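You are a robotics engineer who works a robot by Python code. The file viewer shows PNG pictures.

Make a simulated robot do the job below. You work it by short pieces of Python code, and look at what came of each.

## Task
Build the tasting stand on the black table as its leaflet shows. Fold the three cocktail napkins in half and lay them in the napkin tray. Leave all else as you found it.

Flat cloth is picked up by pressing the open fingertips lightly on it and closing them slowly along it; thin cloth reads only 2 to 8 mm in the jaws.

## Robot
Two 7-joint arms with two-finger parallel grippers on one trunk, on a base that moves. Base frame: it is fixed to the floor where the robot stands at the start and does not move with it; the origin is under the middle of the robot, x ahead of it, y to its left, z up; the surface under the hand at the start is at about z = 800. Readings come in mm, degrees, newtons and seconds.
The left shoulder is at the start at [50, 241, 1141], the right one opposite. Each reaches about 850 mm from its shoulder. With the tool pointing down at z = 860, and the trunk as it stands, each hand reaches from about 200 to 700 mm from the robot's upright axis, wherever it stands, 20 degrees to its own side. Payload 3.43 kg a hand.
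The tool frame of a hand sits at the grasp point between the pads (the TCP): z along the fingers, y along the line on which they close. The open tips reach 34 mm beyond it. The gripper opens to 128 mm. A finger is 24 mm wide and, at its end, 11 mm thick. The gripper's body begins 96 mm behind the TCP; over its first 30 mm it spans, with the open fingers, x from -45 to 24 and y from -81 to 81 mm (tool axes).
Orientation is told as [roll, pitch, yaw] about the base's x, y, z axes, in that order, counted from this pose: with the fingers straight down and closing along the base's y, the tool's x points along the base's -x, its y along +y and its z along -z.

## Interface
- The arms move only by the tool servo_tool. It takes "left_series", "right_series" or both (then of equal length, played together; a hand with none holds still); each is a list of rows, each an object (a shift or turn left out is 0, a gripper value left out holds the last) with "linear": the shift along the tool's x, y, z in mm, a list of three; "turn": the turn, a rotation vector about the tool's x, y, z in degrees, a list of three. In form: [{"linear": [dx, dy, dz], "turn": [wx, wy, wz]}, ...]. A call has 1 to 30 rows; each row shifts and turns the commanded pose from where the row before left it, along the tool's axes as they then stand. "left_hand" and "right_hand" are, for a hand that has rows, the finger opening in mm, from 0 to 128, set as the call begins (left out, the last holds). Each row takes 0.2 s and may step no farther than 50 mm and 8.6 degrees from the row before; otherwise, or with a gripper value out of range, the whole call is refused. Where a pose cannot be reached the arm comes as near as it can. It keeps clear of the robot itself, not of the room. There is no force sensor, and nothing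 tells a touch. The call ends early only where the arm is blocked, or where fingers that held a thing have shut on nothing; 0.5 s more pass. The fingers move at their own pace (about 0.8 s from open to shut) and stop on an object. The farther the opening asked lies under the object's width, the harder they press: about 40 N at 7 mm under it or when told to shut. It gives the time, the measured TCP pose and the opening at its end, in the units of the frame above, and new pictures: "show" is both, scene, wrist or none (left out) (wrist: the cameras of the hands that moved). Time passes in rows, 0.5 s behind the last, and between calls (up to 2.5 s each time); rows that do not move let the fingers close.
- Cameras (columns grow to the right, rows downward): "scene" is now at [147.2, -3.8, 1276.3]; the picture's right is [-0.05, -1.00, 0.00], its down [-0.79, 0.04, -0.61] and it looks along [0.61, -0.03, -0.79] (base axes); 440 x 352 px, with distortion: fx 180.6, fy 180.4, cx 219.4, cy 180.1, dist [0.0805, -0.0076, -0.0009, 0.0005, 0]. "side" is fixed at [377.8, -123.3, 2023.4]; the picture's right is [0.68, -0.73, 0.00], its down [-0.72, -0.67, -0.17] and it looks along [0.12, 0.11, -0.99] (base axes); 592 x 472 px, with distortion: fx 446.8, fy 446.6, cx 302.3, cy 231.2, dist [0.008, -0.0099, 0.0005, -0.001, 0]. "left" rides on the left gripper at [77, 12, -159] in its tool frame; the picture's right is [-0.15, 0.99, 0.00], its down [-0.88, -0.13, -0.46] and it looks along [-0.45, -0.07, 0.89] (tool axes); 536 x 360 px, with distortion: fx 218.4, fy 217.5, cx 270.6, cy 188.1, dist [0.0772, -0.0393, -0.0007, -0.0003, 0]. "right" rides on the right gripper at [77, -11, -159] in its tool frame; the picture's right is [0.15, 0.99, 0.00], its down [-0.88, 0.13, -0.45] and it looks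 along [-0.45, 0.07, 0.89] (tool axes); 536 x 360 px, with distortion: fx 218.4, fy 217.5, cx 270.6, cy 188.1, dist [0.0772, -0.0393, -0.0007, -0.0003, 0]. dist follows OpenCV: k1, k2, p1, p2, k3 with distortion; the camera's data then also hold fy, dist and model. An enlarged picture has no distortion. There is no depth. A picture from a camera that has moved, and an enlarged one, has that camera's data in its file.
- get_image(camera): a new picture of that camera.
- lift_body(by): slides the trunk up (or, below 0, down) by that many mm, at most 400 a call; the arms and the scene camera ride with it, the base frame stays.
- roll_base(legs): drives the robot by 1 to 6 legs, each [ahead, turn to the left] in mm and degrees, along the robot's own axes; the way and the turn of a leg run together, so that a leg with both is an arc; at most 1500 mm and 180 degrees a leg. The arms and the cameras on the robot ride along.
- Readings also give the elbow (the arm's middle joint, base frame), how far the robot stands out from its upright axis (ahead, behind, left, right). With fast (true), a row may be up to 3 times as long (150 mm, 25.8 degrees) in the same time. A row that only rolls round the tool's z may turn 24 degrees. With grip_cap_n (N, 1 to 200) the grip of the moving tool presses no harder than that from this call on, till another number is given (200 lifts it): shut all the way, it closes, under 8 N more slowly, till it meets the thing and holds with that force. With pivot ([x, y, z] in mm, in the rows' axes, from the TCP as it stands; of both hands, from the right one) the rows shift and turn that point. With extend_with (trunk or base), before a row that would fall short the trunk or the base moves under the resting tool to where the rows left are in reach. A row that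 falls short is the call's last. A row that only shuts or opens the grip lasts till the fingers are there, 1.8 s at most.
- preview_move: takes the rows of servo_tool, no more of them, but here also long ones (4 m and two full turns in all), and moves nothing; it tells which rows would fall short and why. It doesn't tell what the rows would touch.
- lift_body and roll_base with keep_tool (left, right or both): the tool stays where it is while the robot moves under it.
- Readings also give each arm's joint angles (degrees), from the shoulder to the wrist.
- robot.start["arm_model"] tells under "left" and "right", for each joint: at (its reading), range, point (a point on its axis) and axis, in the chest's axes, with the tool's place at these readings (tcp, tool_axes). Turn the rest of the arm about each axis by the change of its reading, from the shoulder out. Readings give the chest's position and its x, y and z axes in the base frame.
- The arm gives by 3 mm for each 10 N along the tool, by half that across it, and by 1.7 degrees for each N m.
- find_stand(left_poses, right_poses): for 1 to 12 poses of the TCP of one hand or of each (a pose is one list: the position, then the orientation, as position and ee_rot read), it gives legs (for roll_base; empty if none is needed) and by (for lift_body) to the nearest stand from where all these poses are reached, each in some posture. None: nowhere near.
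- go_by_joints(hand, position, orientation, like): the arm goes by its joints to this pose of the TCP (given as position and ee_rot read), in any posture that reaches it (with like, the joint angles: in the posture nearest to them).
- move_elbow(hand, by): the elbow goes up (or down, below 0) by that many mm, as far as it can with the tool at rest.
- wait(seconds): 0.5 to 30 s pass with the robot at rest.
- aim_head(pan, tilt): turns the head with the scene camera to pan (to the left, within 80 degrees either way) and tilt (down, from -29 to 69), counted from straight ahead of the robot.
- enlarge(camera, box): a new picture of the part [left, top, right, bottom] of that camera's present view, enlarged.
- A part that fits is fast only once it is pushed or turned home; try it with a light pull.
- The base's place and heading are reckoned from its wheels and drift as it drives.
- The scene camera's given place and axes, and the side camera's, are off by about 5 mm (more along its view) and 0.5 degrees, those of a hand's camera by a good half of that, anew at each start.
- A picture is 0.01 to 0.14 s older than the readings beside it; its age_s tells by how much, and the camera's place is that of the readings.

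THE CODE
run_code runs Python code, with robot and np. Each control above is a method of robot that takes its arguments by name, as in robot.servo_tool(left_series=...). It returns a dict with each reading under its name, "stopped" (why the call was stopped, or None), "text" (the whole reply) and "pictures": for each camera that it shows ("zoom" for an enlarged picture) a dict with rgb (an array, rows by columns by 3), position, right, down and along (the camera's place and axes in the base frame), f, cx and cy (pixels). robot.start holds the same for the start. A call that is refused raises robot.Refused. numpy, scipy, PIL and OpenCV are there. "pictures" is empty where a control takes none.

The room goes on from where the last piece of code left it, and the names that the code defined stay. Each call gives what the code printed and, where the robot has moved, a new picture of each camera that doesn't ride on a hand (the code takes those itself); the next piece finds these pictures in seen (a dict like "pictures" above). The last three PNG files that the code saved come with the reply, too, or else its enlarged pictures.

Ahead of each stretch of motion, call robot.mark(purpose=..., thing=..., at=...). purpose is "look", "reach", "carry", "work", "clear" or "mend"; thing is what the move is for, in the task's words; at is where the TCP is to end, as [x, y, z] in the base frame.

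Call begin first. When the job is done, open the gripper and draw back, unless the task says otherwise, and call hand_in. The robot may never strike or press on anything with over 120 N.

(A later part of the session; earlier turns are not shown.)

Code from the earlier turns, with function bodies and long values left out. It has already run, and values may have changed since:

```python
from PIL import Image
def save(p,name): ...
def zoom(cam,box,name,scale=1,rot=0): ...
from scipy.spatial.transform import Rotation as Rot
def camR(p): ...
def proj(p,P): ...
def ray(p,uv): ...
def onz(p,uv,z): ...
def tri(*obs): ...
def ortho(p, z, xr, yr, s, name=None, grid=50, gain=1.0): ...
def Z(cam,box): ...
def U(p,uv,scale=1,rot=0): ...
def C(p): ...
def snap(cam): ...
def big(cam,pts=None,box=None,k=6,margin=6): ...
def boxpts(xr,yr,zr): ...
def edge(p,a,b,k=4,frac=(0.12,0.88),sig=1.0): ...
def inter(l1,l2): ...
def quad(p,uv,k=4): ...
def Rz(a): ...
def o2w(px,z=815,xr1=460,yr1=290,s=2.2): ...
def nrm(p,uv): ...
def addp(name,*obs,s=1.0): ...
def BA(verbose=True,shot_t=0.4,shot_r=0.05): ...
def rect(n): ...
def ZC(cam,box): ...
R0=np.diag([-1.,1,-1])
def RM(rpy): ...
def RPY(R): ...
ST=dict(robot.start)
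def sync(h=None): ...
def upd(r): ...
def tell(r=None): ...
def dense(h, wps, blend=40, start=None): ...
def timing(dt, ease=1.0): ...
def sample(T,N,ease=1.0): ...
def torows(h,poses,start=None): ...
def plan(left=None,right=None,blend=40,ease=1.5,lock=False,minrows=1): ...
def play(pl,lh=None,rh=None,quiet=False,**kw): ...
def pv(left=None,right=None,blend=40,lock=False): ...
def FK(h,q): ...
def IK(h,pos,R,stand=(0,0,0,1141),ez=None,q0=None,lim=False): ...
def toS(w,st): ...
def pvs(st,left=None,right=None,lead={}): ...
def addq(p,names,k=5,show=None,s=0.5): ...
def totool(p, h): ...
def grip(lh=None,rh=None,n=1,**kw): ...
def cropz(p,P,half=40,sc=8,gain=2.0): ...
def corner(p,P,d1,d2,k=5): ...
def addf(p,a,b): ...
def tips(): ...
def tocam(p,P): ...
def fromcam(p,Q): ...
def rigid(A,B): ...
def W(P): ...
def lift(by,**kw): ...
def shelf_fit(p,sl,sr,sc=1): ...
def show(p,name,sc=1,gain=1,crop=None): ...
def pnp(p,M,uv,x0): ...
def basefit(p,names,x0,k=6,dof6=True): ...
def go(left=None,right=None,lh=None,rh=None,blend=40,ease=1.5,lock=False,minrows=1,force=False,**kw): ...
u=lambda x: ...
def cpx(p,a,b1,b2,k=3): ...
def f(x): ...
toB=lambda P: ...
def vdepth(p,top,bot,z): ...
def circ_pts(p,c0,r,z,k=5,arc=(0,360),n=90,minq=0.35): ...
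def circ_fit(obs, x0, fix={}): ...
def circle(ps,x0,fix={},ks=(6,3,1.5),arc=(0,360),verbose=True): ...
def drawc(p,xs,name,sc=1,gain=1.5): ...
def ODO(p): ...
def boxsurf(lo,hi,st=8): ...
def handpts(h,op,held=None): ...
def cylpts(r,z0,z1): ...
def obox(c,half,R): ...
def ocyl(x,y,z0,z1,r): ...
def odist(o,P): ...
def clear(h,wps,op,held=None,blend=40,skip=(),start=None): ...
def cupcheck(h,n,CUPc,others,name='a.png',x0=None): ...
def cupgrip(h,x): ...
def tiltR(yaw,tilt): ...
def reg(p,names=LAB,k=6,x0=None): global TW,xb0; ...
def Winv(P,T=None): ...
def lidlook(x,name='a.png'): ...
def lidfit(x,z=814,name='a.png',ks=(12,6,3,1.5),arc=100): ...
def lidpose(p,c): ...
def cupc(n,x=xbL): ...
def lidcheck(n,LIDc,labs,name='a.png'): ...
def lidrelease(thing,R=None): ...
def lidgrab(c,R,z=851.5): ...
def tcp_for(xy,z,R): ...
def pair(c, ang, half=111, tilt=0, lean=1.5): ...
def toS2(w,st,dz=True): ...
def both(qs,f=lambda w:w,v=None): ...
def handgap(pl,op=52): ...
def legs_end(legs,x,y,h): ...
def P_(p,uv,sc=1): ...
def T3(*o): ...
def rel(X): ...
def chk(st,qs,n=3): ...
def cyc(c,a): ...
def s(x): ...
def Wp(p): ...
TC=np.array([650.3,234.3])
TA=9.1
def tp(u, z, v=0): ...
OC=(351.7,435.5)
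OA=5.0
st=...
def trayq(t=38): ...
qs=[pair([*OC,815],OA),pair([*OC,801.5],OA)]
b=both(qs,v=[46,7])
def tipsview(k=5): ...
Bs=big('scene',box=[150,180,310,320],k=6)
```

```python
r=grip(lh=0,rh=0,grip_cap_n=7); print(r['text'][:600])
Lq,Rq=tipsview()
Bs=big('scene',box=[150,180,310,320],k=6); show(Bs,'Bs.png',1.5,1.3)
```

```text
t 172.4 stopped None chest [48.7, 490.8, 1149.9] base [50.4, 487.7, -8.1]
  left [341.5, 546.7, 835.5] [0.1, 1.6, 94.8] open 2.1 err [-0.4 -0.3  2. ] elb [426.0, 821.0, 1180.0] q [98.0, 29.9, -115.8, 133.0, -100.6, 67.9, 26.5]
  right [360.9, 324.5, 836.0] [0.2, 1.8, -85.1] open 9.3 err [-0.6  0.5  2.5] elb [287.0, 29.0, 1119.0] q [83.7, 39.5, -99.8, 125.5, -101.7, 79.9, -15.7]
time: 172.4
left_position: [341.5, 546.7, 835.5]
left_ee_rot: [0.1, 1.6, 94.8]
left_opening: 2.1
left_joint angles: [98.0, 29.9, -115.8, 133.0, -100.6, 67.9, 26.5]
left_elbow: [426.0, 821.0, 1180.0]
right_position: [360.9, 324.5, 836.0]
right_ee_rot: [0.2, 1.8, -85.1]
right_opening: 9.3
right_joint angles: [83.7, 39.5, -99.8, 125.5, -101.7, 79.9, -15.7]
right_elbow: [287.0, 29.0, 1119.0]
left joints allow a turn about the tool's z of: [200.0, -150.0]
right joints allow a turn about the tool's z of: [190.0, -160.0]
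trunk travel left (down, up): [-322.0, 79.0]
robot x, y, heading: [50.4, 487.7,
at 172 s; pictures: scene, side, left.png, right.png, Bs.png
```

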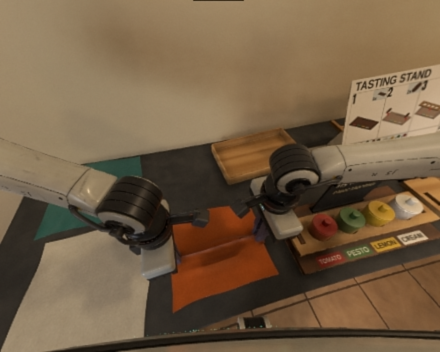

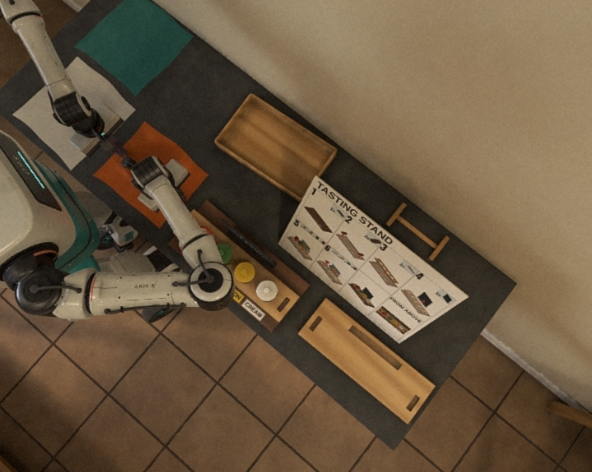

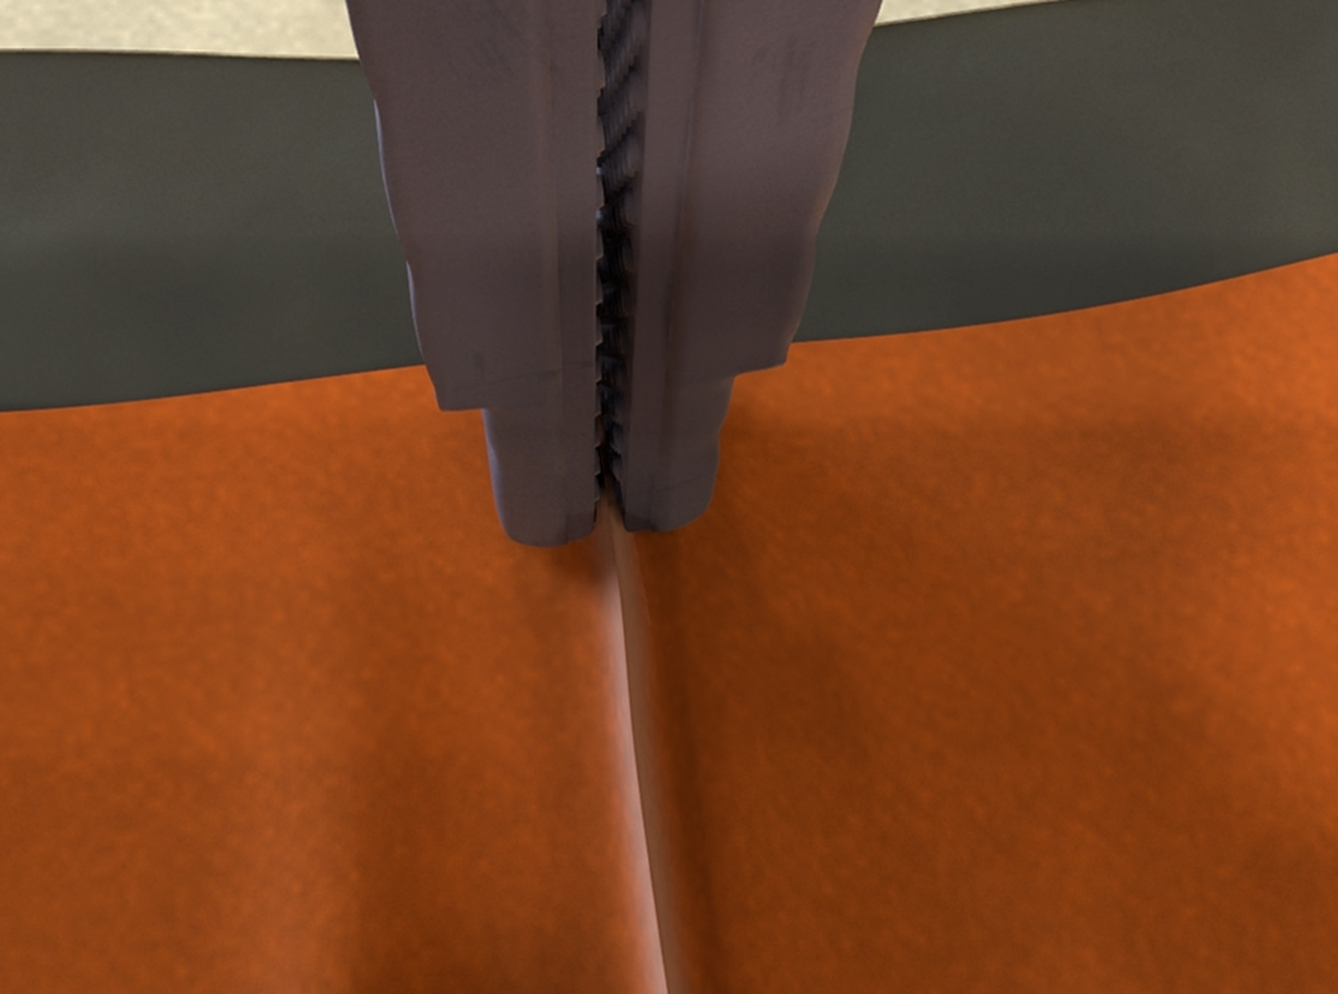

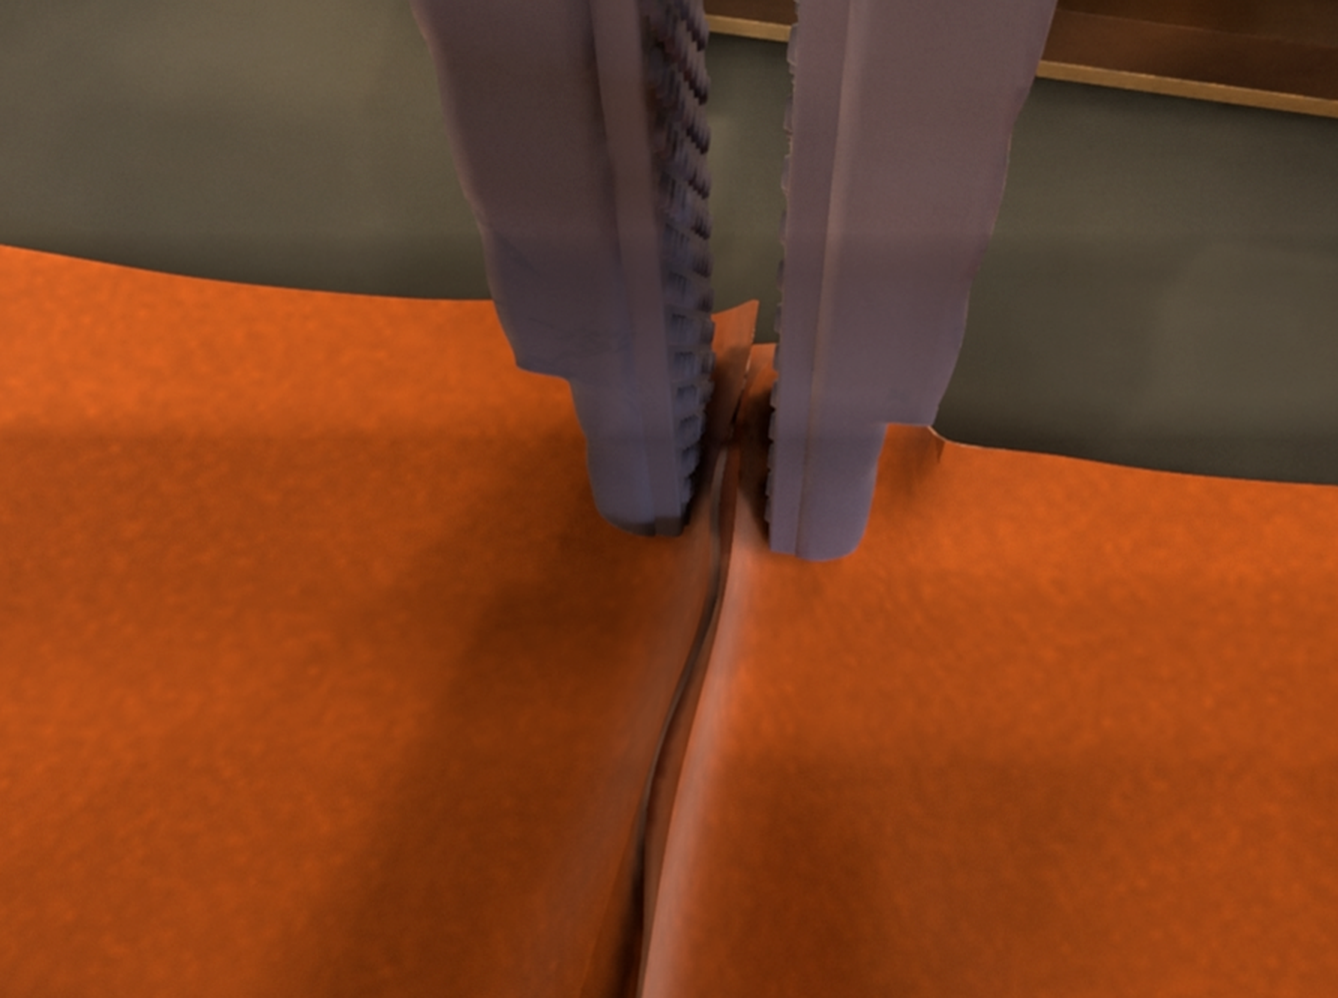

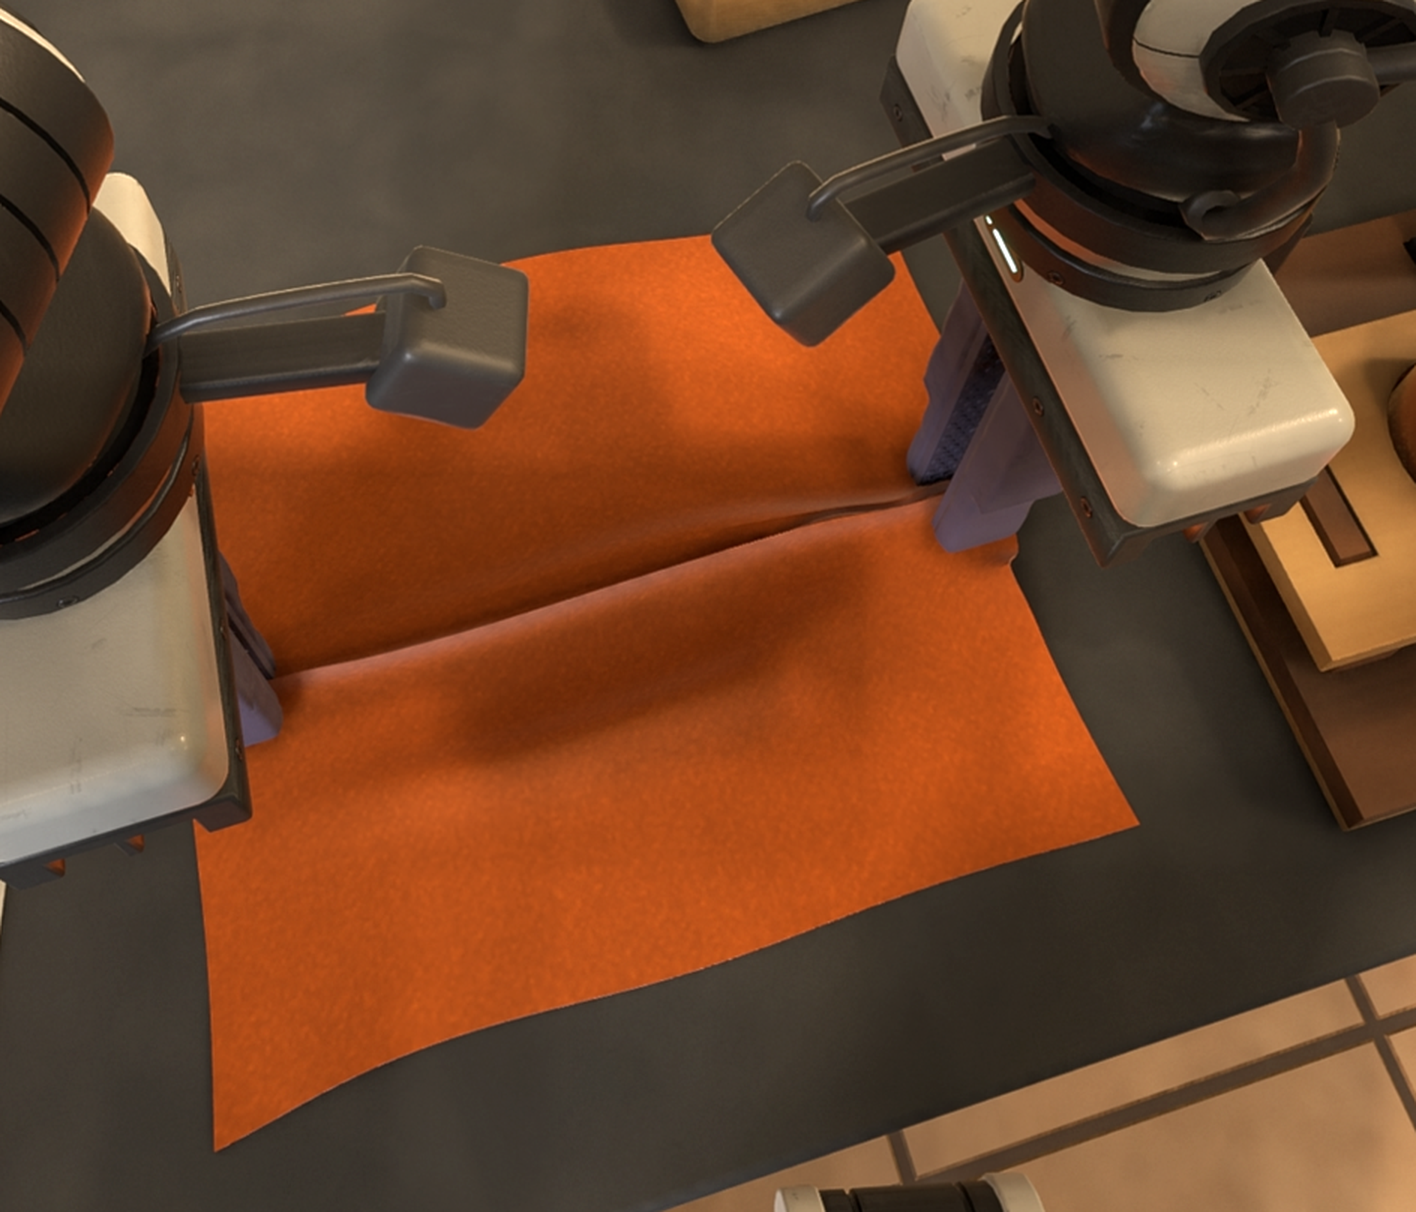

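```python
r=grip(lh=0,rh=0,grip_cap_n=25)
Lq,Rq=tipsview()
Bs=big('scene',box=[150,180,310,320],k=6); _=ortho(C(Bs),803,(200,520),(280,600),4,'o1.png',20,1.3)
```

```text
t 173.6 stopped None chest [48.8, 490.7, 1149.9] base [50.4, 487.7, -8.1]
  left [341.3, 546.7, 835.5] [-0.1, 1.7, 94.9] open 2.1 err [-0.6 -0.3  2. ] elb [426.0, 820.0, 1180.0] q [98.0, 29.8, -115.8, 133.2, -101.0, 68.0, 27.1]
  right [361.4, 324.7, 835.9] [0.2, 1.6, -85.0] open 2.4 err [-0.1  0.7  2.4] elb [288.0, 30.0, 1119.0] q [83.7, 39.2, -99.8, 125.3, -101.7, 80.1, -15.8]
at 174 s; pictures: scene, side, left.png, right.png, o1.png
```

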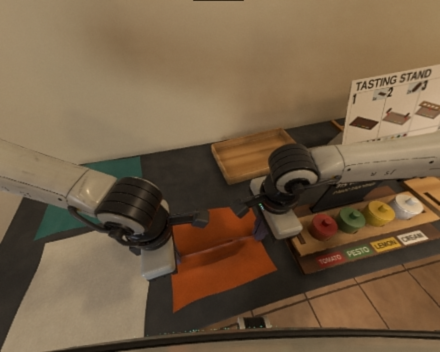

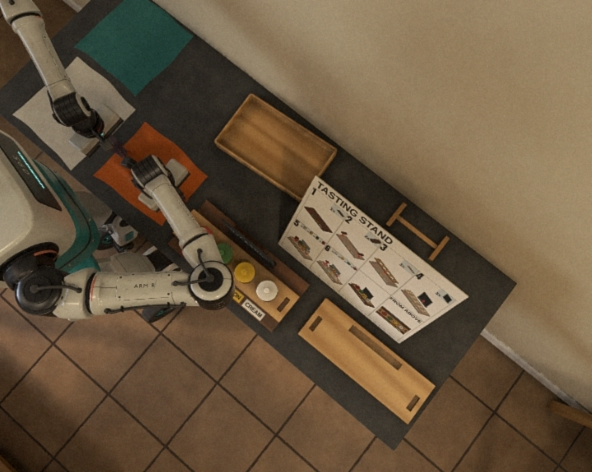

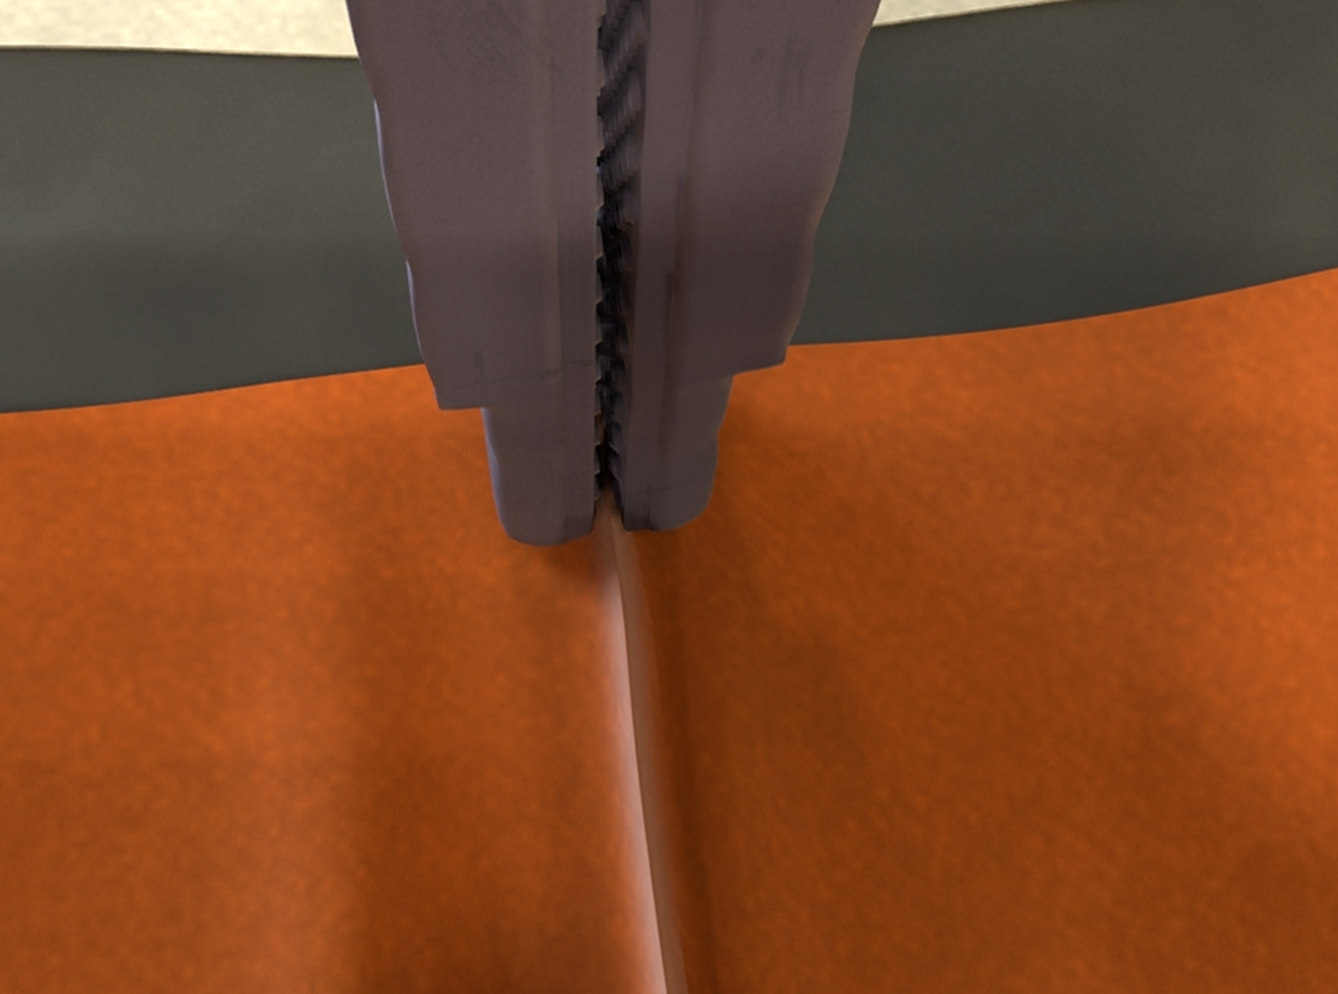

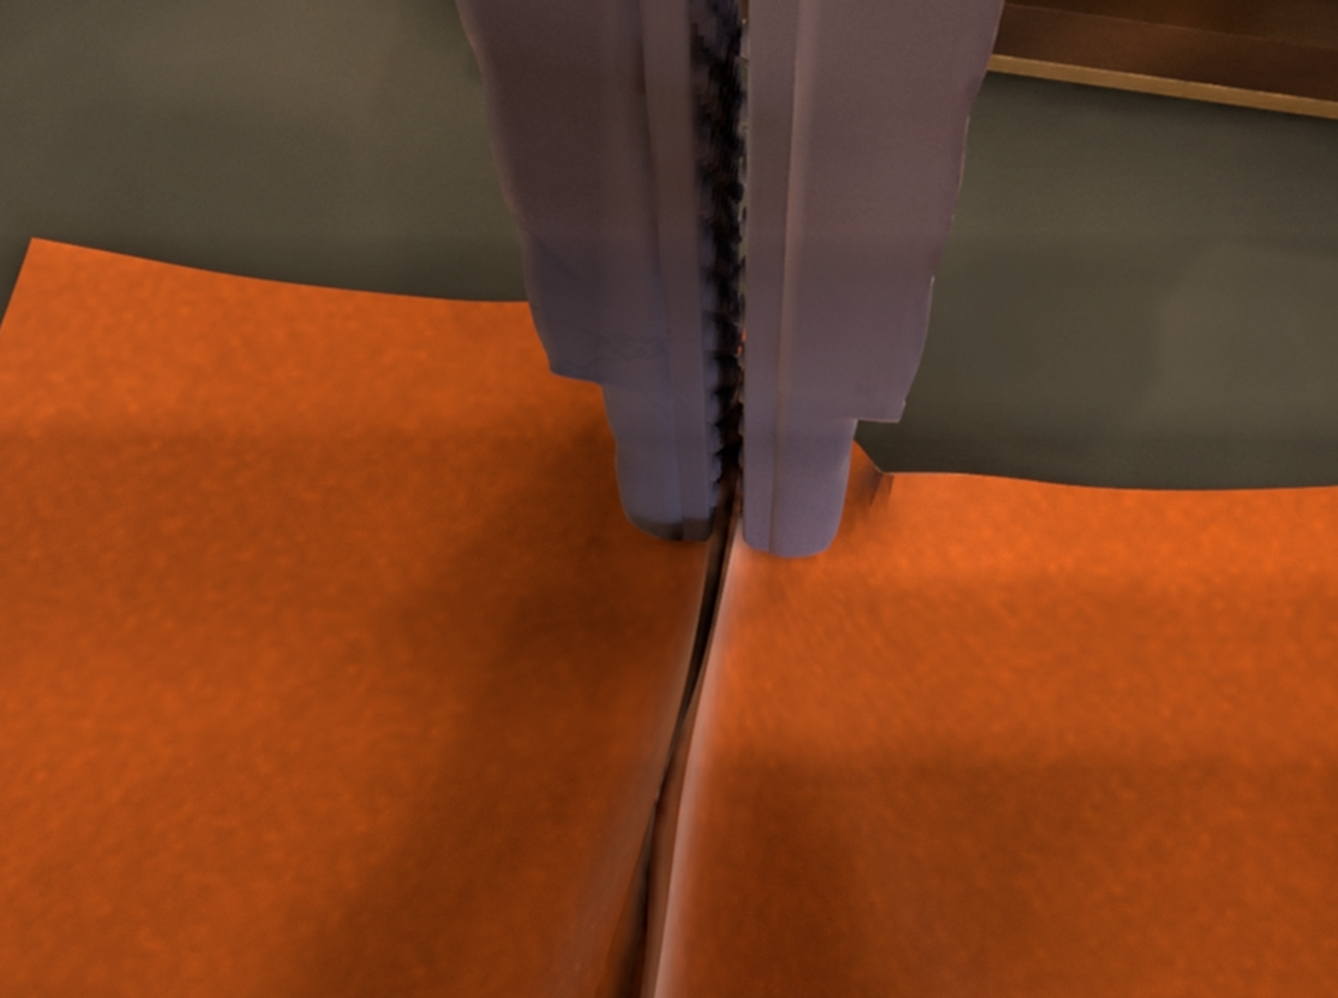

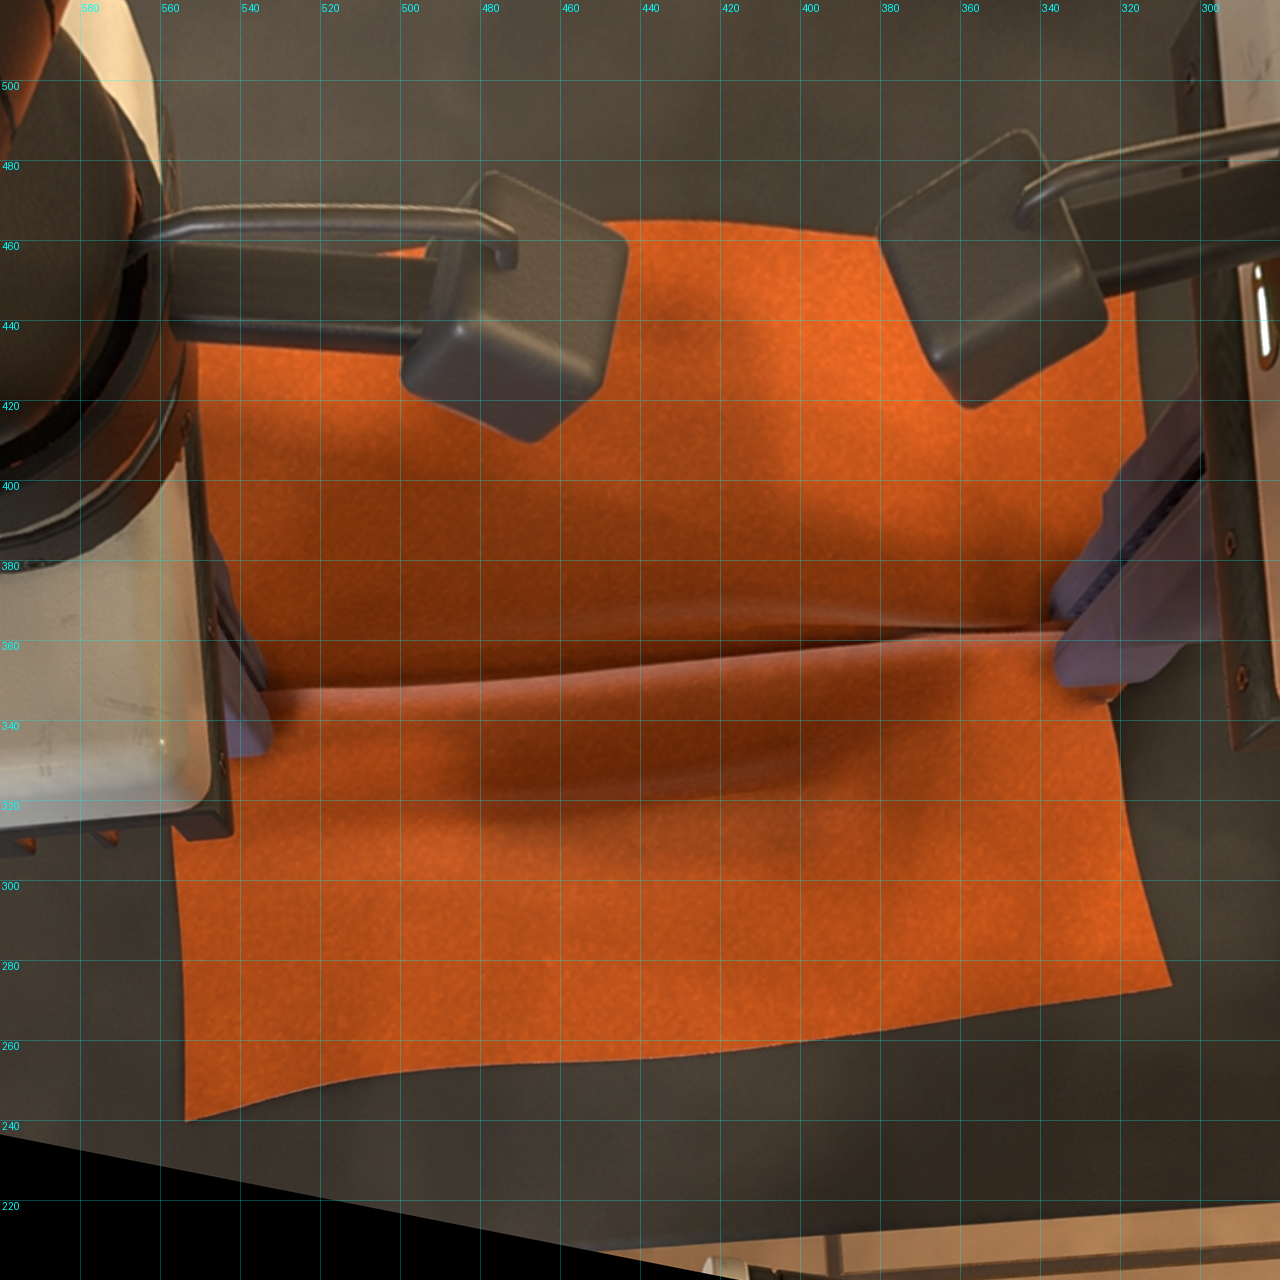

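```python
robot.mark(purpose='work',thing='orange cocktail napkin (fold in half)',at=[350,545,990])
r=go(**both([pair([*OC,830],OA),pair([OC[0]+8,OC[1],955],OA)],v=[14,26]),lock=True)
Bs=big('scene',box=[120,150,340,335],k=5); show(Bs,'Bs.png',1.3,1.3)
show(snap('left'),'left.png',2.5,1.3); show(snap('right'),'right.png',2.5,1.3)
```

```text
t 175.8 stopped None chest [49.4, 490.6, 1149.8] base [50.4, 487.7, -8.1]
  left [349.9, 546.4, 989.3] [-0.1, 1.6, 95.0] open 2.1 err [-0.  -0.6  0.3] elb [394.0, 848.0, 1261.0] q [115.4, 34.9, -97.6, 132.0, -70.2, 80.3, 17.5]
  right [368.7, 324.1, 989.4] [0.0, 1.6, -85.0] open 2.4 err [-0.8  0.1  0.4] elb [285.0, 30.0, 1196.0] q [100.2, 39.4, -85.3, 123.9, -76.7, 93.2, -17.6]
at 178 s; pictures: scene, side, Bs.png, left.png, right.png
```

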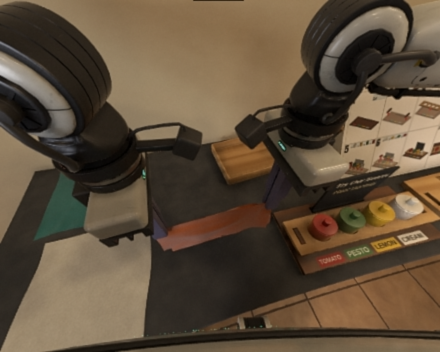

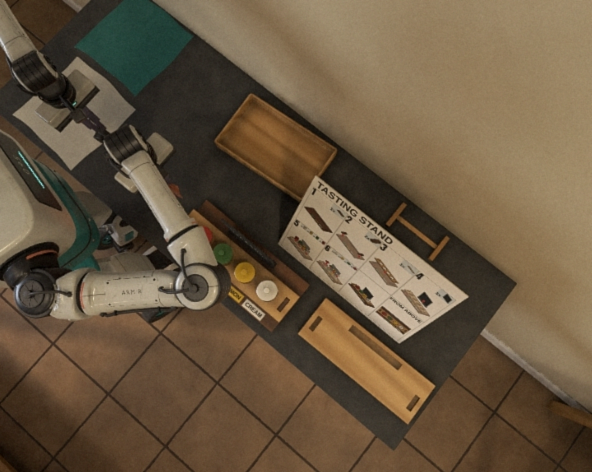

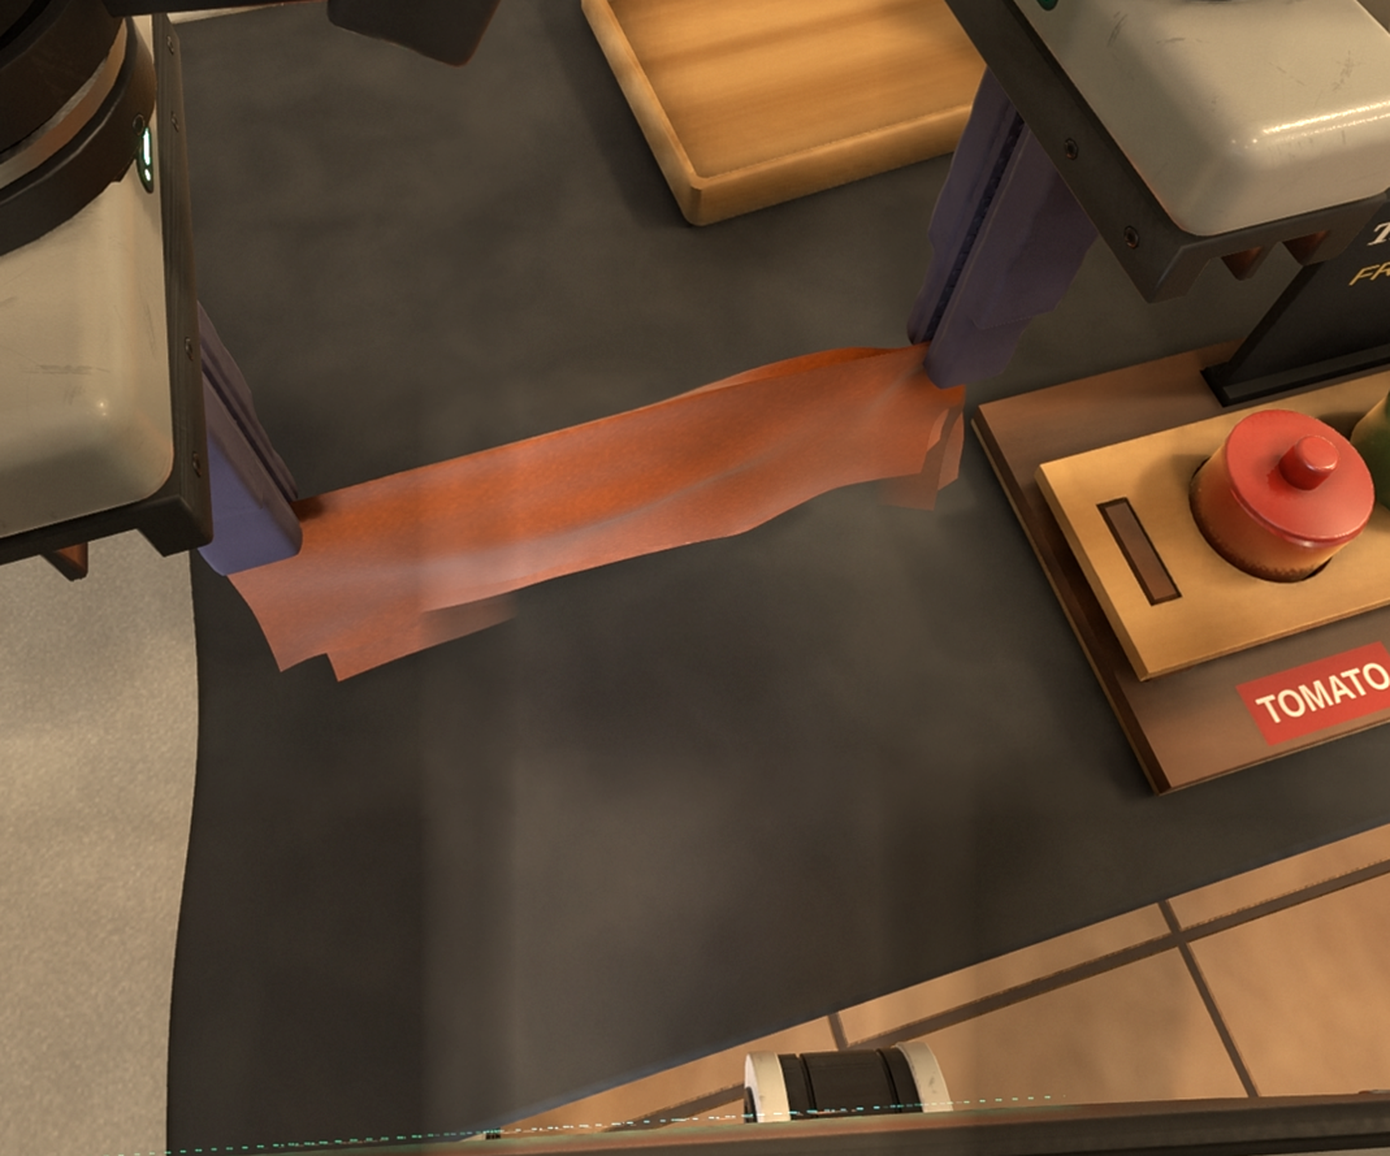

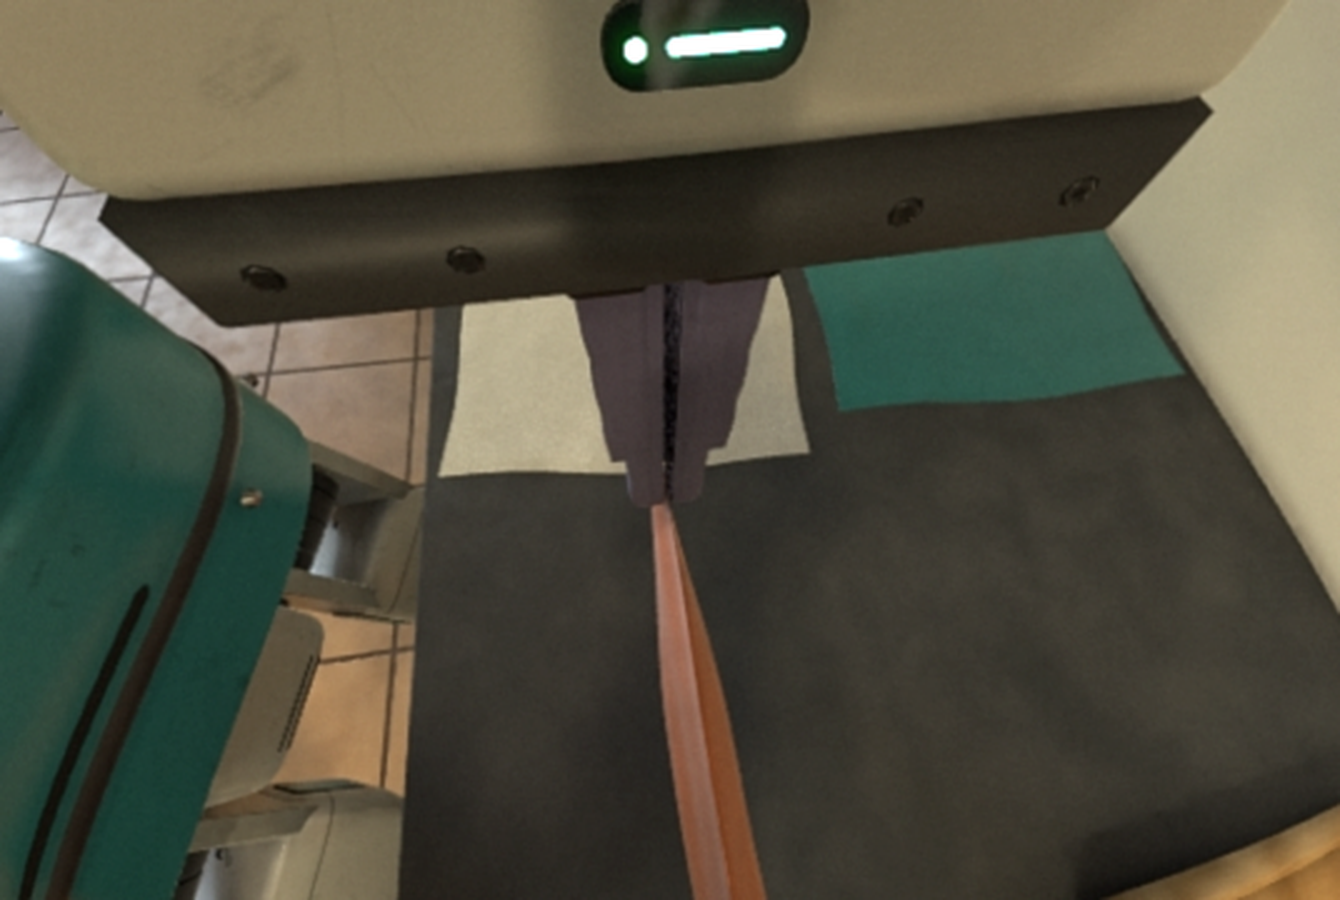

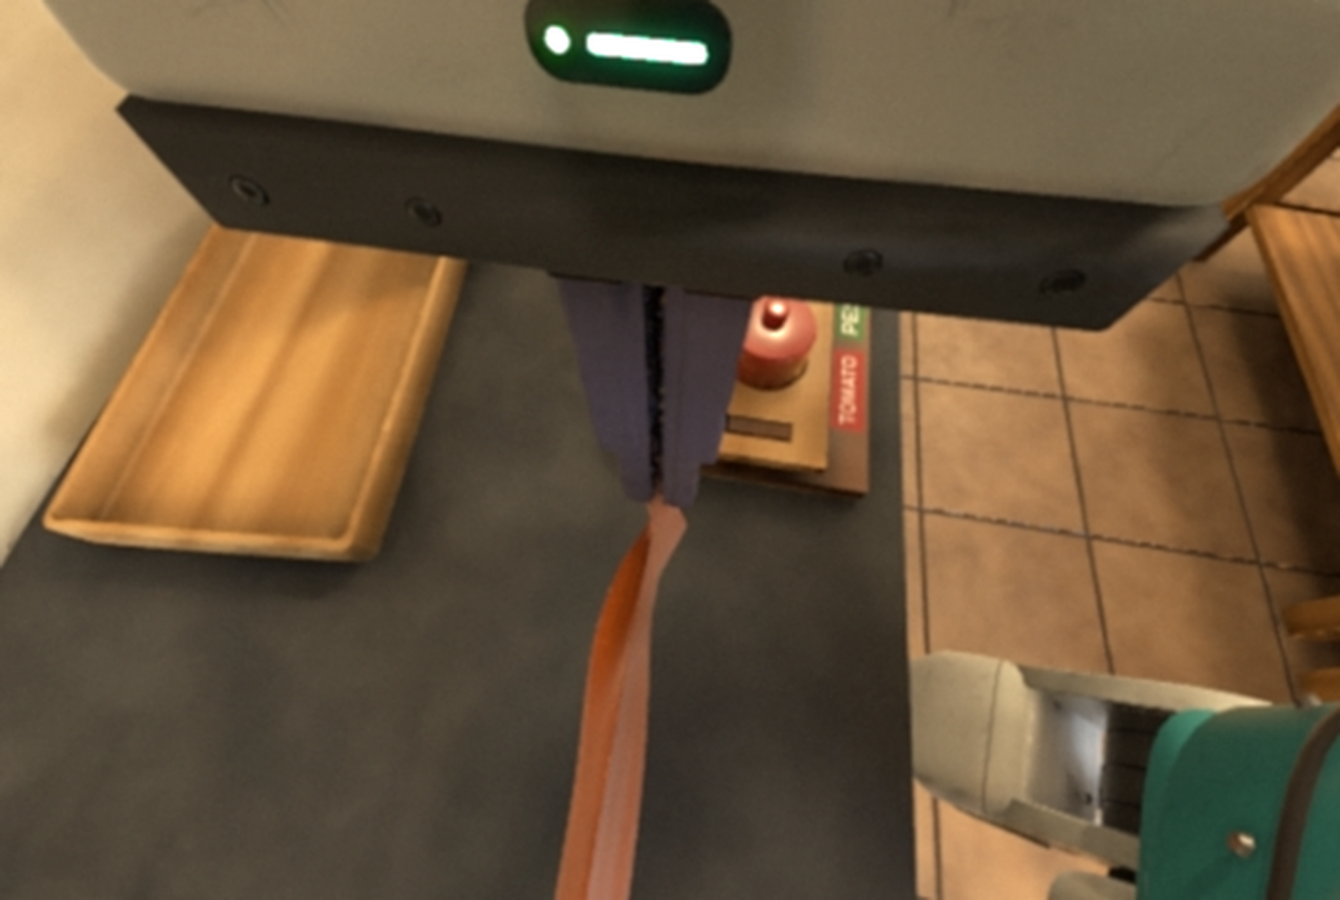

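```python
z=Z('scene',[140,180,290,300]); z['cam']='scene'; show(z,'z.png',3,1.4)
print(z['rgb'].shape)
def onplane(p,uv,p0,n):
    o,d=ray(p,uv); return o+d*((np.array(p0)-o)@n)/(d@n)
def trayway(t=36,u1=60,z1=915,u2=-36,z2=822):
    return [pair([500,400,965],6,tilt=12),pair([590,262,965],8,tilt=24),pair(tp(u1-10,955),TA,tilt=t),pair(tp(u1,z1),TA,tilt=t),pair(tp(u2,z2),TA,tilt=t-8)]
held=boxsurf([-14,-8,34],[125,8,150],10)
b=both(trayway())
for h in b: clear(h,b[h],3,skip=('table',))
print(handgap(plan(**b,lock=True),3)); pv(**b,lock=True)
```

```text
(351, 440, 3)
left clearance {'tray': (-19.9, 4.95)}
right clearance {'leaflet': (7.0, 4.95), 'tray': (-19.9, 4.95)}
31.6
14 rows: every row is in reach
at 178 s; pictures: scene, side, z.png
```

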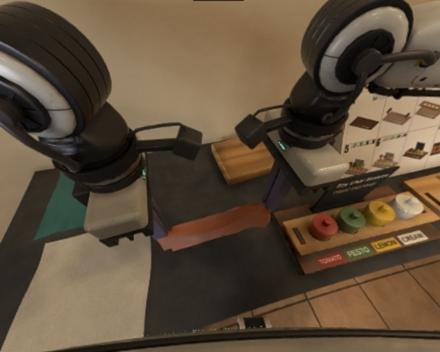

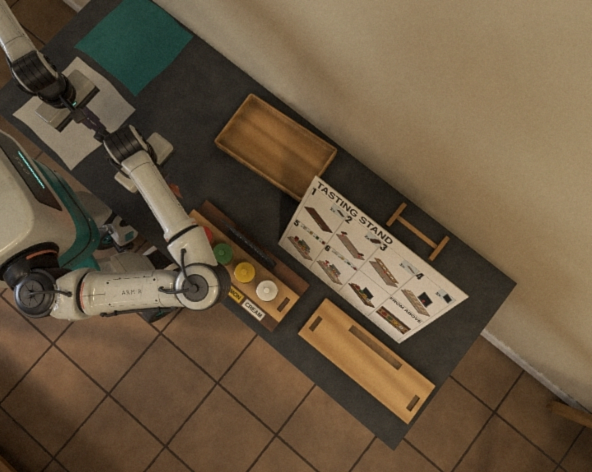

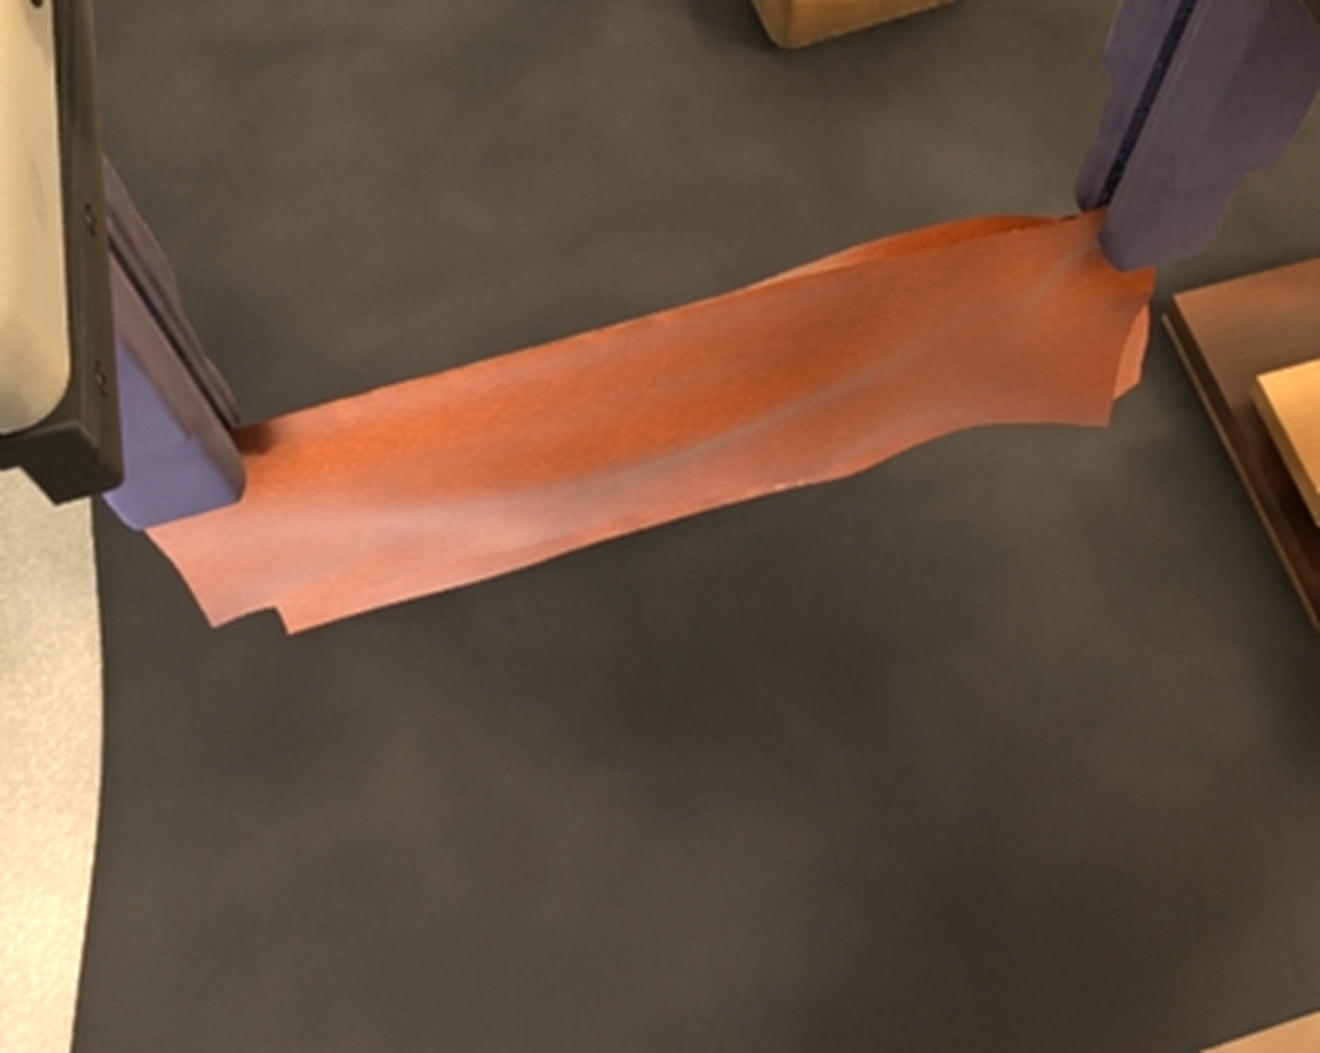

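```python
n=Rz(np.radians(OA))@[1,0,0]; p0=[OC[0]+8,OC[1],955]
for uv in[(216,628),(290,633),(1108,426),(1140,380),(700,505)]: print(onplane(C(z),P_(z,uv,3),p0,n).round(0))
def pair(c,ang,half=111,tilt=0,lean=1.5,roll=0):
    # c: point midway between the two pairs of fingertips; ang: yaw of the napkin; roll: both wrists lean to the left
    out={}; Ra=Rz(np.radians(ang))@Rot.from_euler('y',-tilt,degrees=True).as_matrix()
    for h,s in(('left',1),('right',-1)):
        R=Ra@Rot.from_euler('x',-s*lean-roll,degrees=True).as_matrix()@Rz(np.radians(90*s))@R0
        out[h]=(np.array(c,float)+Ra@[0,s*half,0]-R@[0,0,34],R)
    return out
def trayway(t=32,u1=64,z1=918,u2=-36,z2=821,ro=8,t2=24):
    return [pair([500,400,965],6,tilt=12,roll=3),pair([590,262,965],8,tilt=22,roll=6),pair(tp(u1-8,955),TA,tilt=t,roll=ro),pair(tp(u1,z1),TA,tilt=t,roll=ro),pair(tp(u2,z2),TA,tilt=t2,roll=ro)]
b=both(trayway())
print(b['right'][-1][0], b['right'][-1][1][:,2])
for h in b: clear(h,b[h],3,skip=('table',))
print(handgap(plan(**b,lock=True),3)); _=pv(**b,lock=True)
def traygap(q,op):
    out={}
    for h in q:
        P=handpts(h,op)@q[h][1].T+q[h][0]; L=(P-np.r_[TC,0])@Rz(np.radians(TA)); m=L[:,2]<840
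        out[h]=dict(floor=round(L[:,2].min()-808,1),near=round(L[m,0].min()+83.5,1) if m.any() else None,side=round(142.5-abs(L[m,1]).max(),1) if m.any() else None)
    return out
print(traygap(trayway()[-1],18))
```

```text
[349. 560. 861.]
[350. 545. 844.]
[371. 303. 823.]
[372. 299. 853.]
[360. 431. 852.]
[618.13 120.63 851.86] [ 0.42 -0.05 -0.91]
left clearance {'tray': (-20.0, 5.0)}
right clearance {'leaflet': (25.8, 5.0), 'tray': (-19.8, 5.0)}
30.5
14 rows: every row is in reach
{'left': {'floor': np.float64(2.6), 'near': np.float64(9.7), 'side': np.float64(14.6)}, 'right': {'floor': np.float64(3.2), 'near': np.float64(9.9), 'side': np.float64(19.6)}}
at 178 s; pictures: scene, side
```

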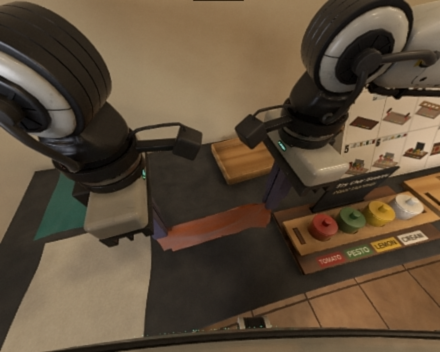

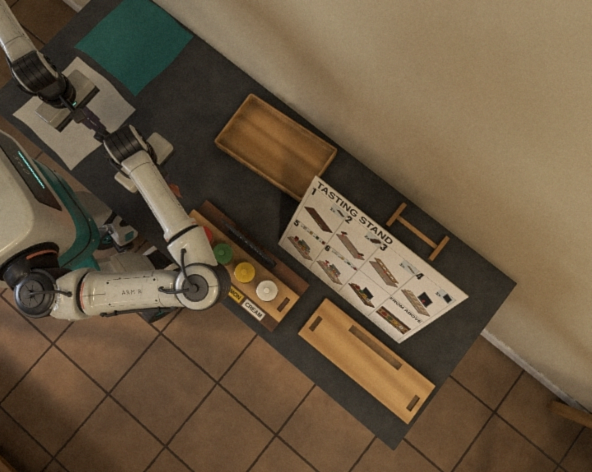

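```python
robot.mark(purpose='carry',thing='orange cocktail napkin (to the napkin tray)',at=[583,345,852])
w=trayway(z1=930,u1=62)
r=go(**both(w[:4],v=[44,44,30,16]),lock=True,blend=60)
def trayview():
    s_=Z('side',[200,85,350,205]); s_['cam']='side'; show(s_,'sd.png',2.5,1.4)
    z=Z('scene',[190,95,320,199]); z['cam']='scene'; show(z,'z.png',3,1.4)
    a=snap('left'); b=snap('right')
    Image.fromarray(np.clip(np.vstack([a['rgb'][::-1,::-1],b['rgb'][::-1,::-1]])*1.3,0,255).astype(np.uint8)).resize((1072,1440),Image.LANCZOS).save('hands.png')
    return s_,z,a,b
V=trayview()
```

```text
t 181.0 stopped None chest [49.4, 490.6, 1151.1] base [50.4, 487.7, -8.1]
  left [675.1, 355.9, 957.7] [-32.5, 8.0, 94.0] open 2.1 err [-0.4 -0.5 -0.7] elb [429.0, 646.0, 1209.0] q [101.9, -2.8, -109.1, 63.3, -102.4, 65.0, -3.2]
  right [711.0, 135.3, 958.3] [32.1, -5.7, -84.4] open 2.4 err [ 0.2 -0.2 -0.3] elb [301.0, 43.0, 1152.0] q [90.0, 36.1, -88.9, 67.5, -106.2, 62.4, -70.2]
at 181 s; pictures: scene, side, sd.png, z.png, hands.png
```

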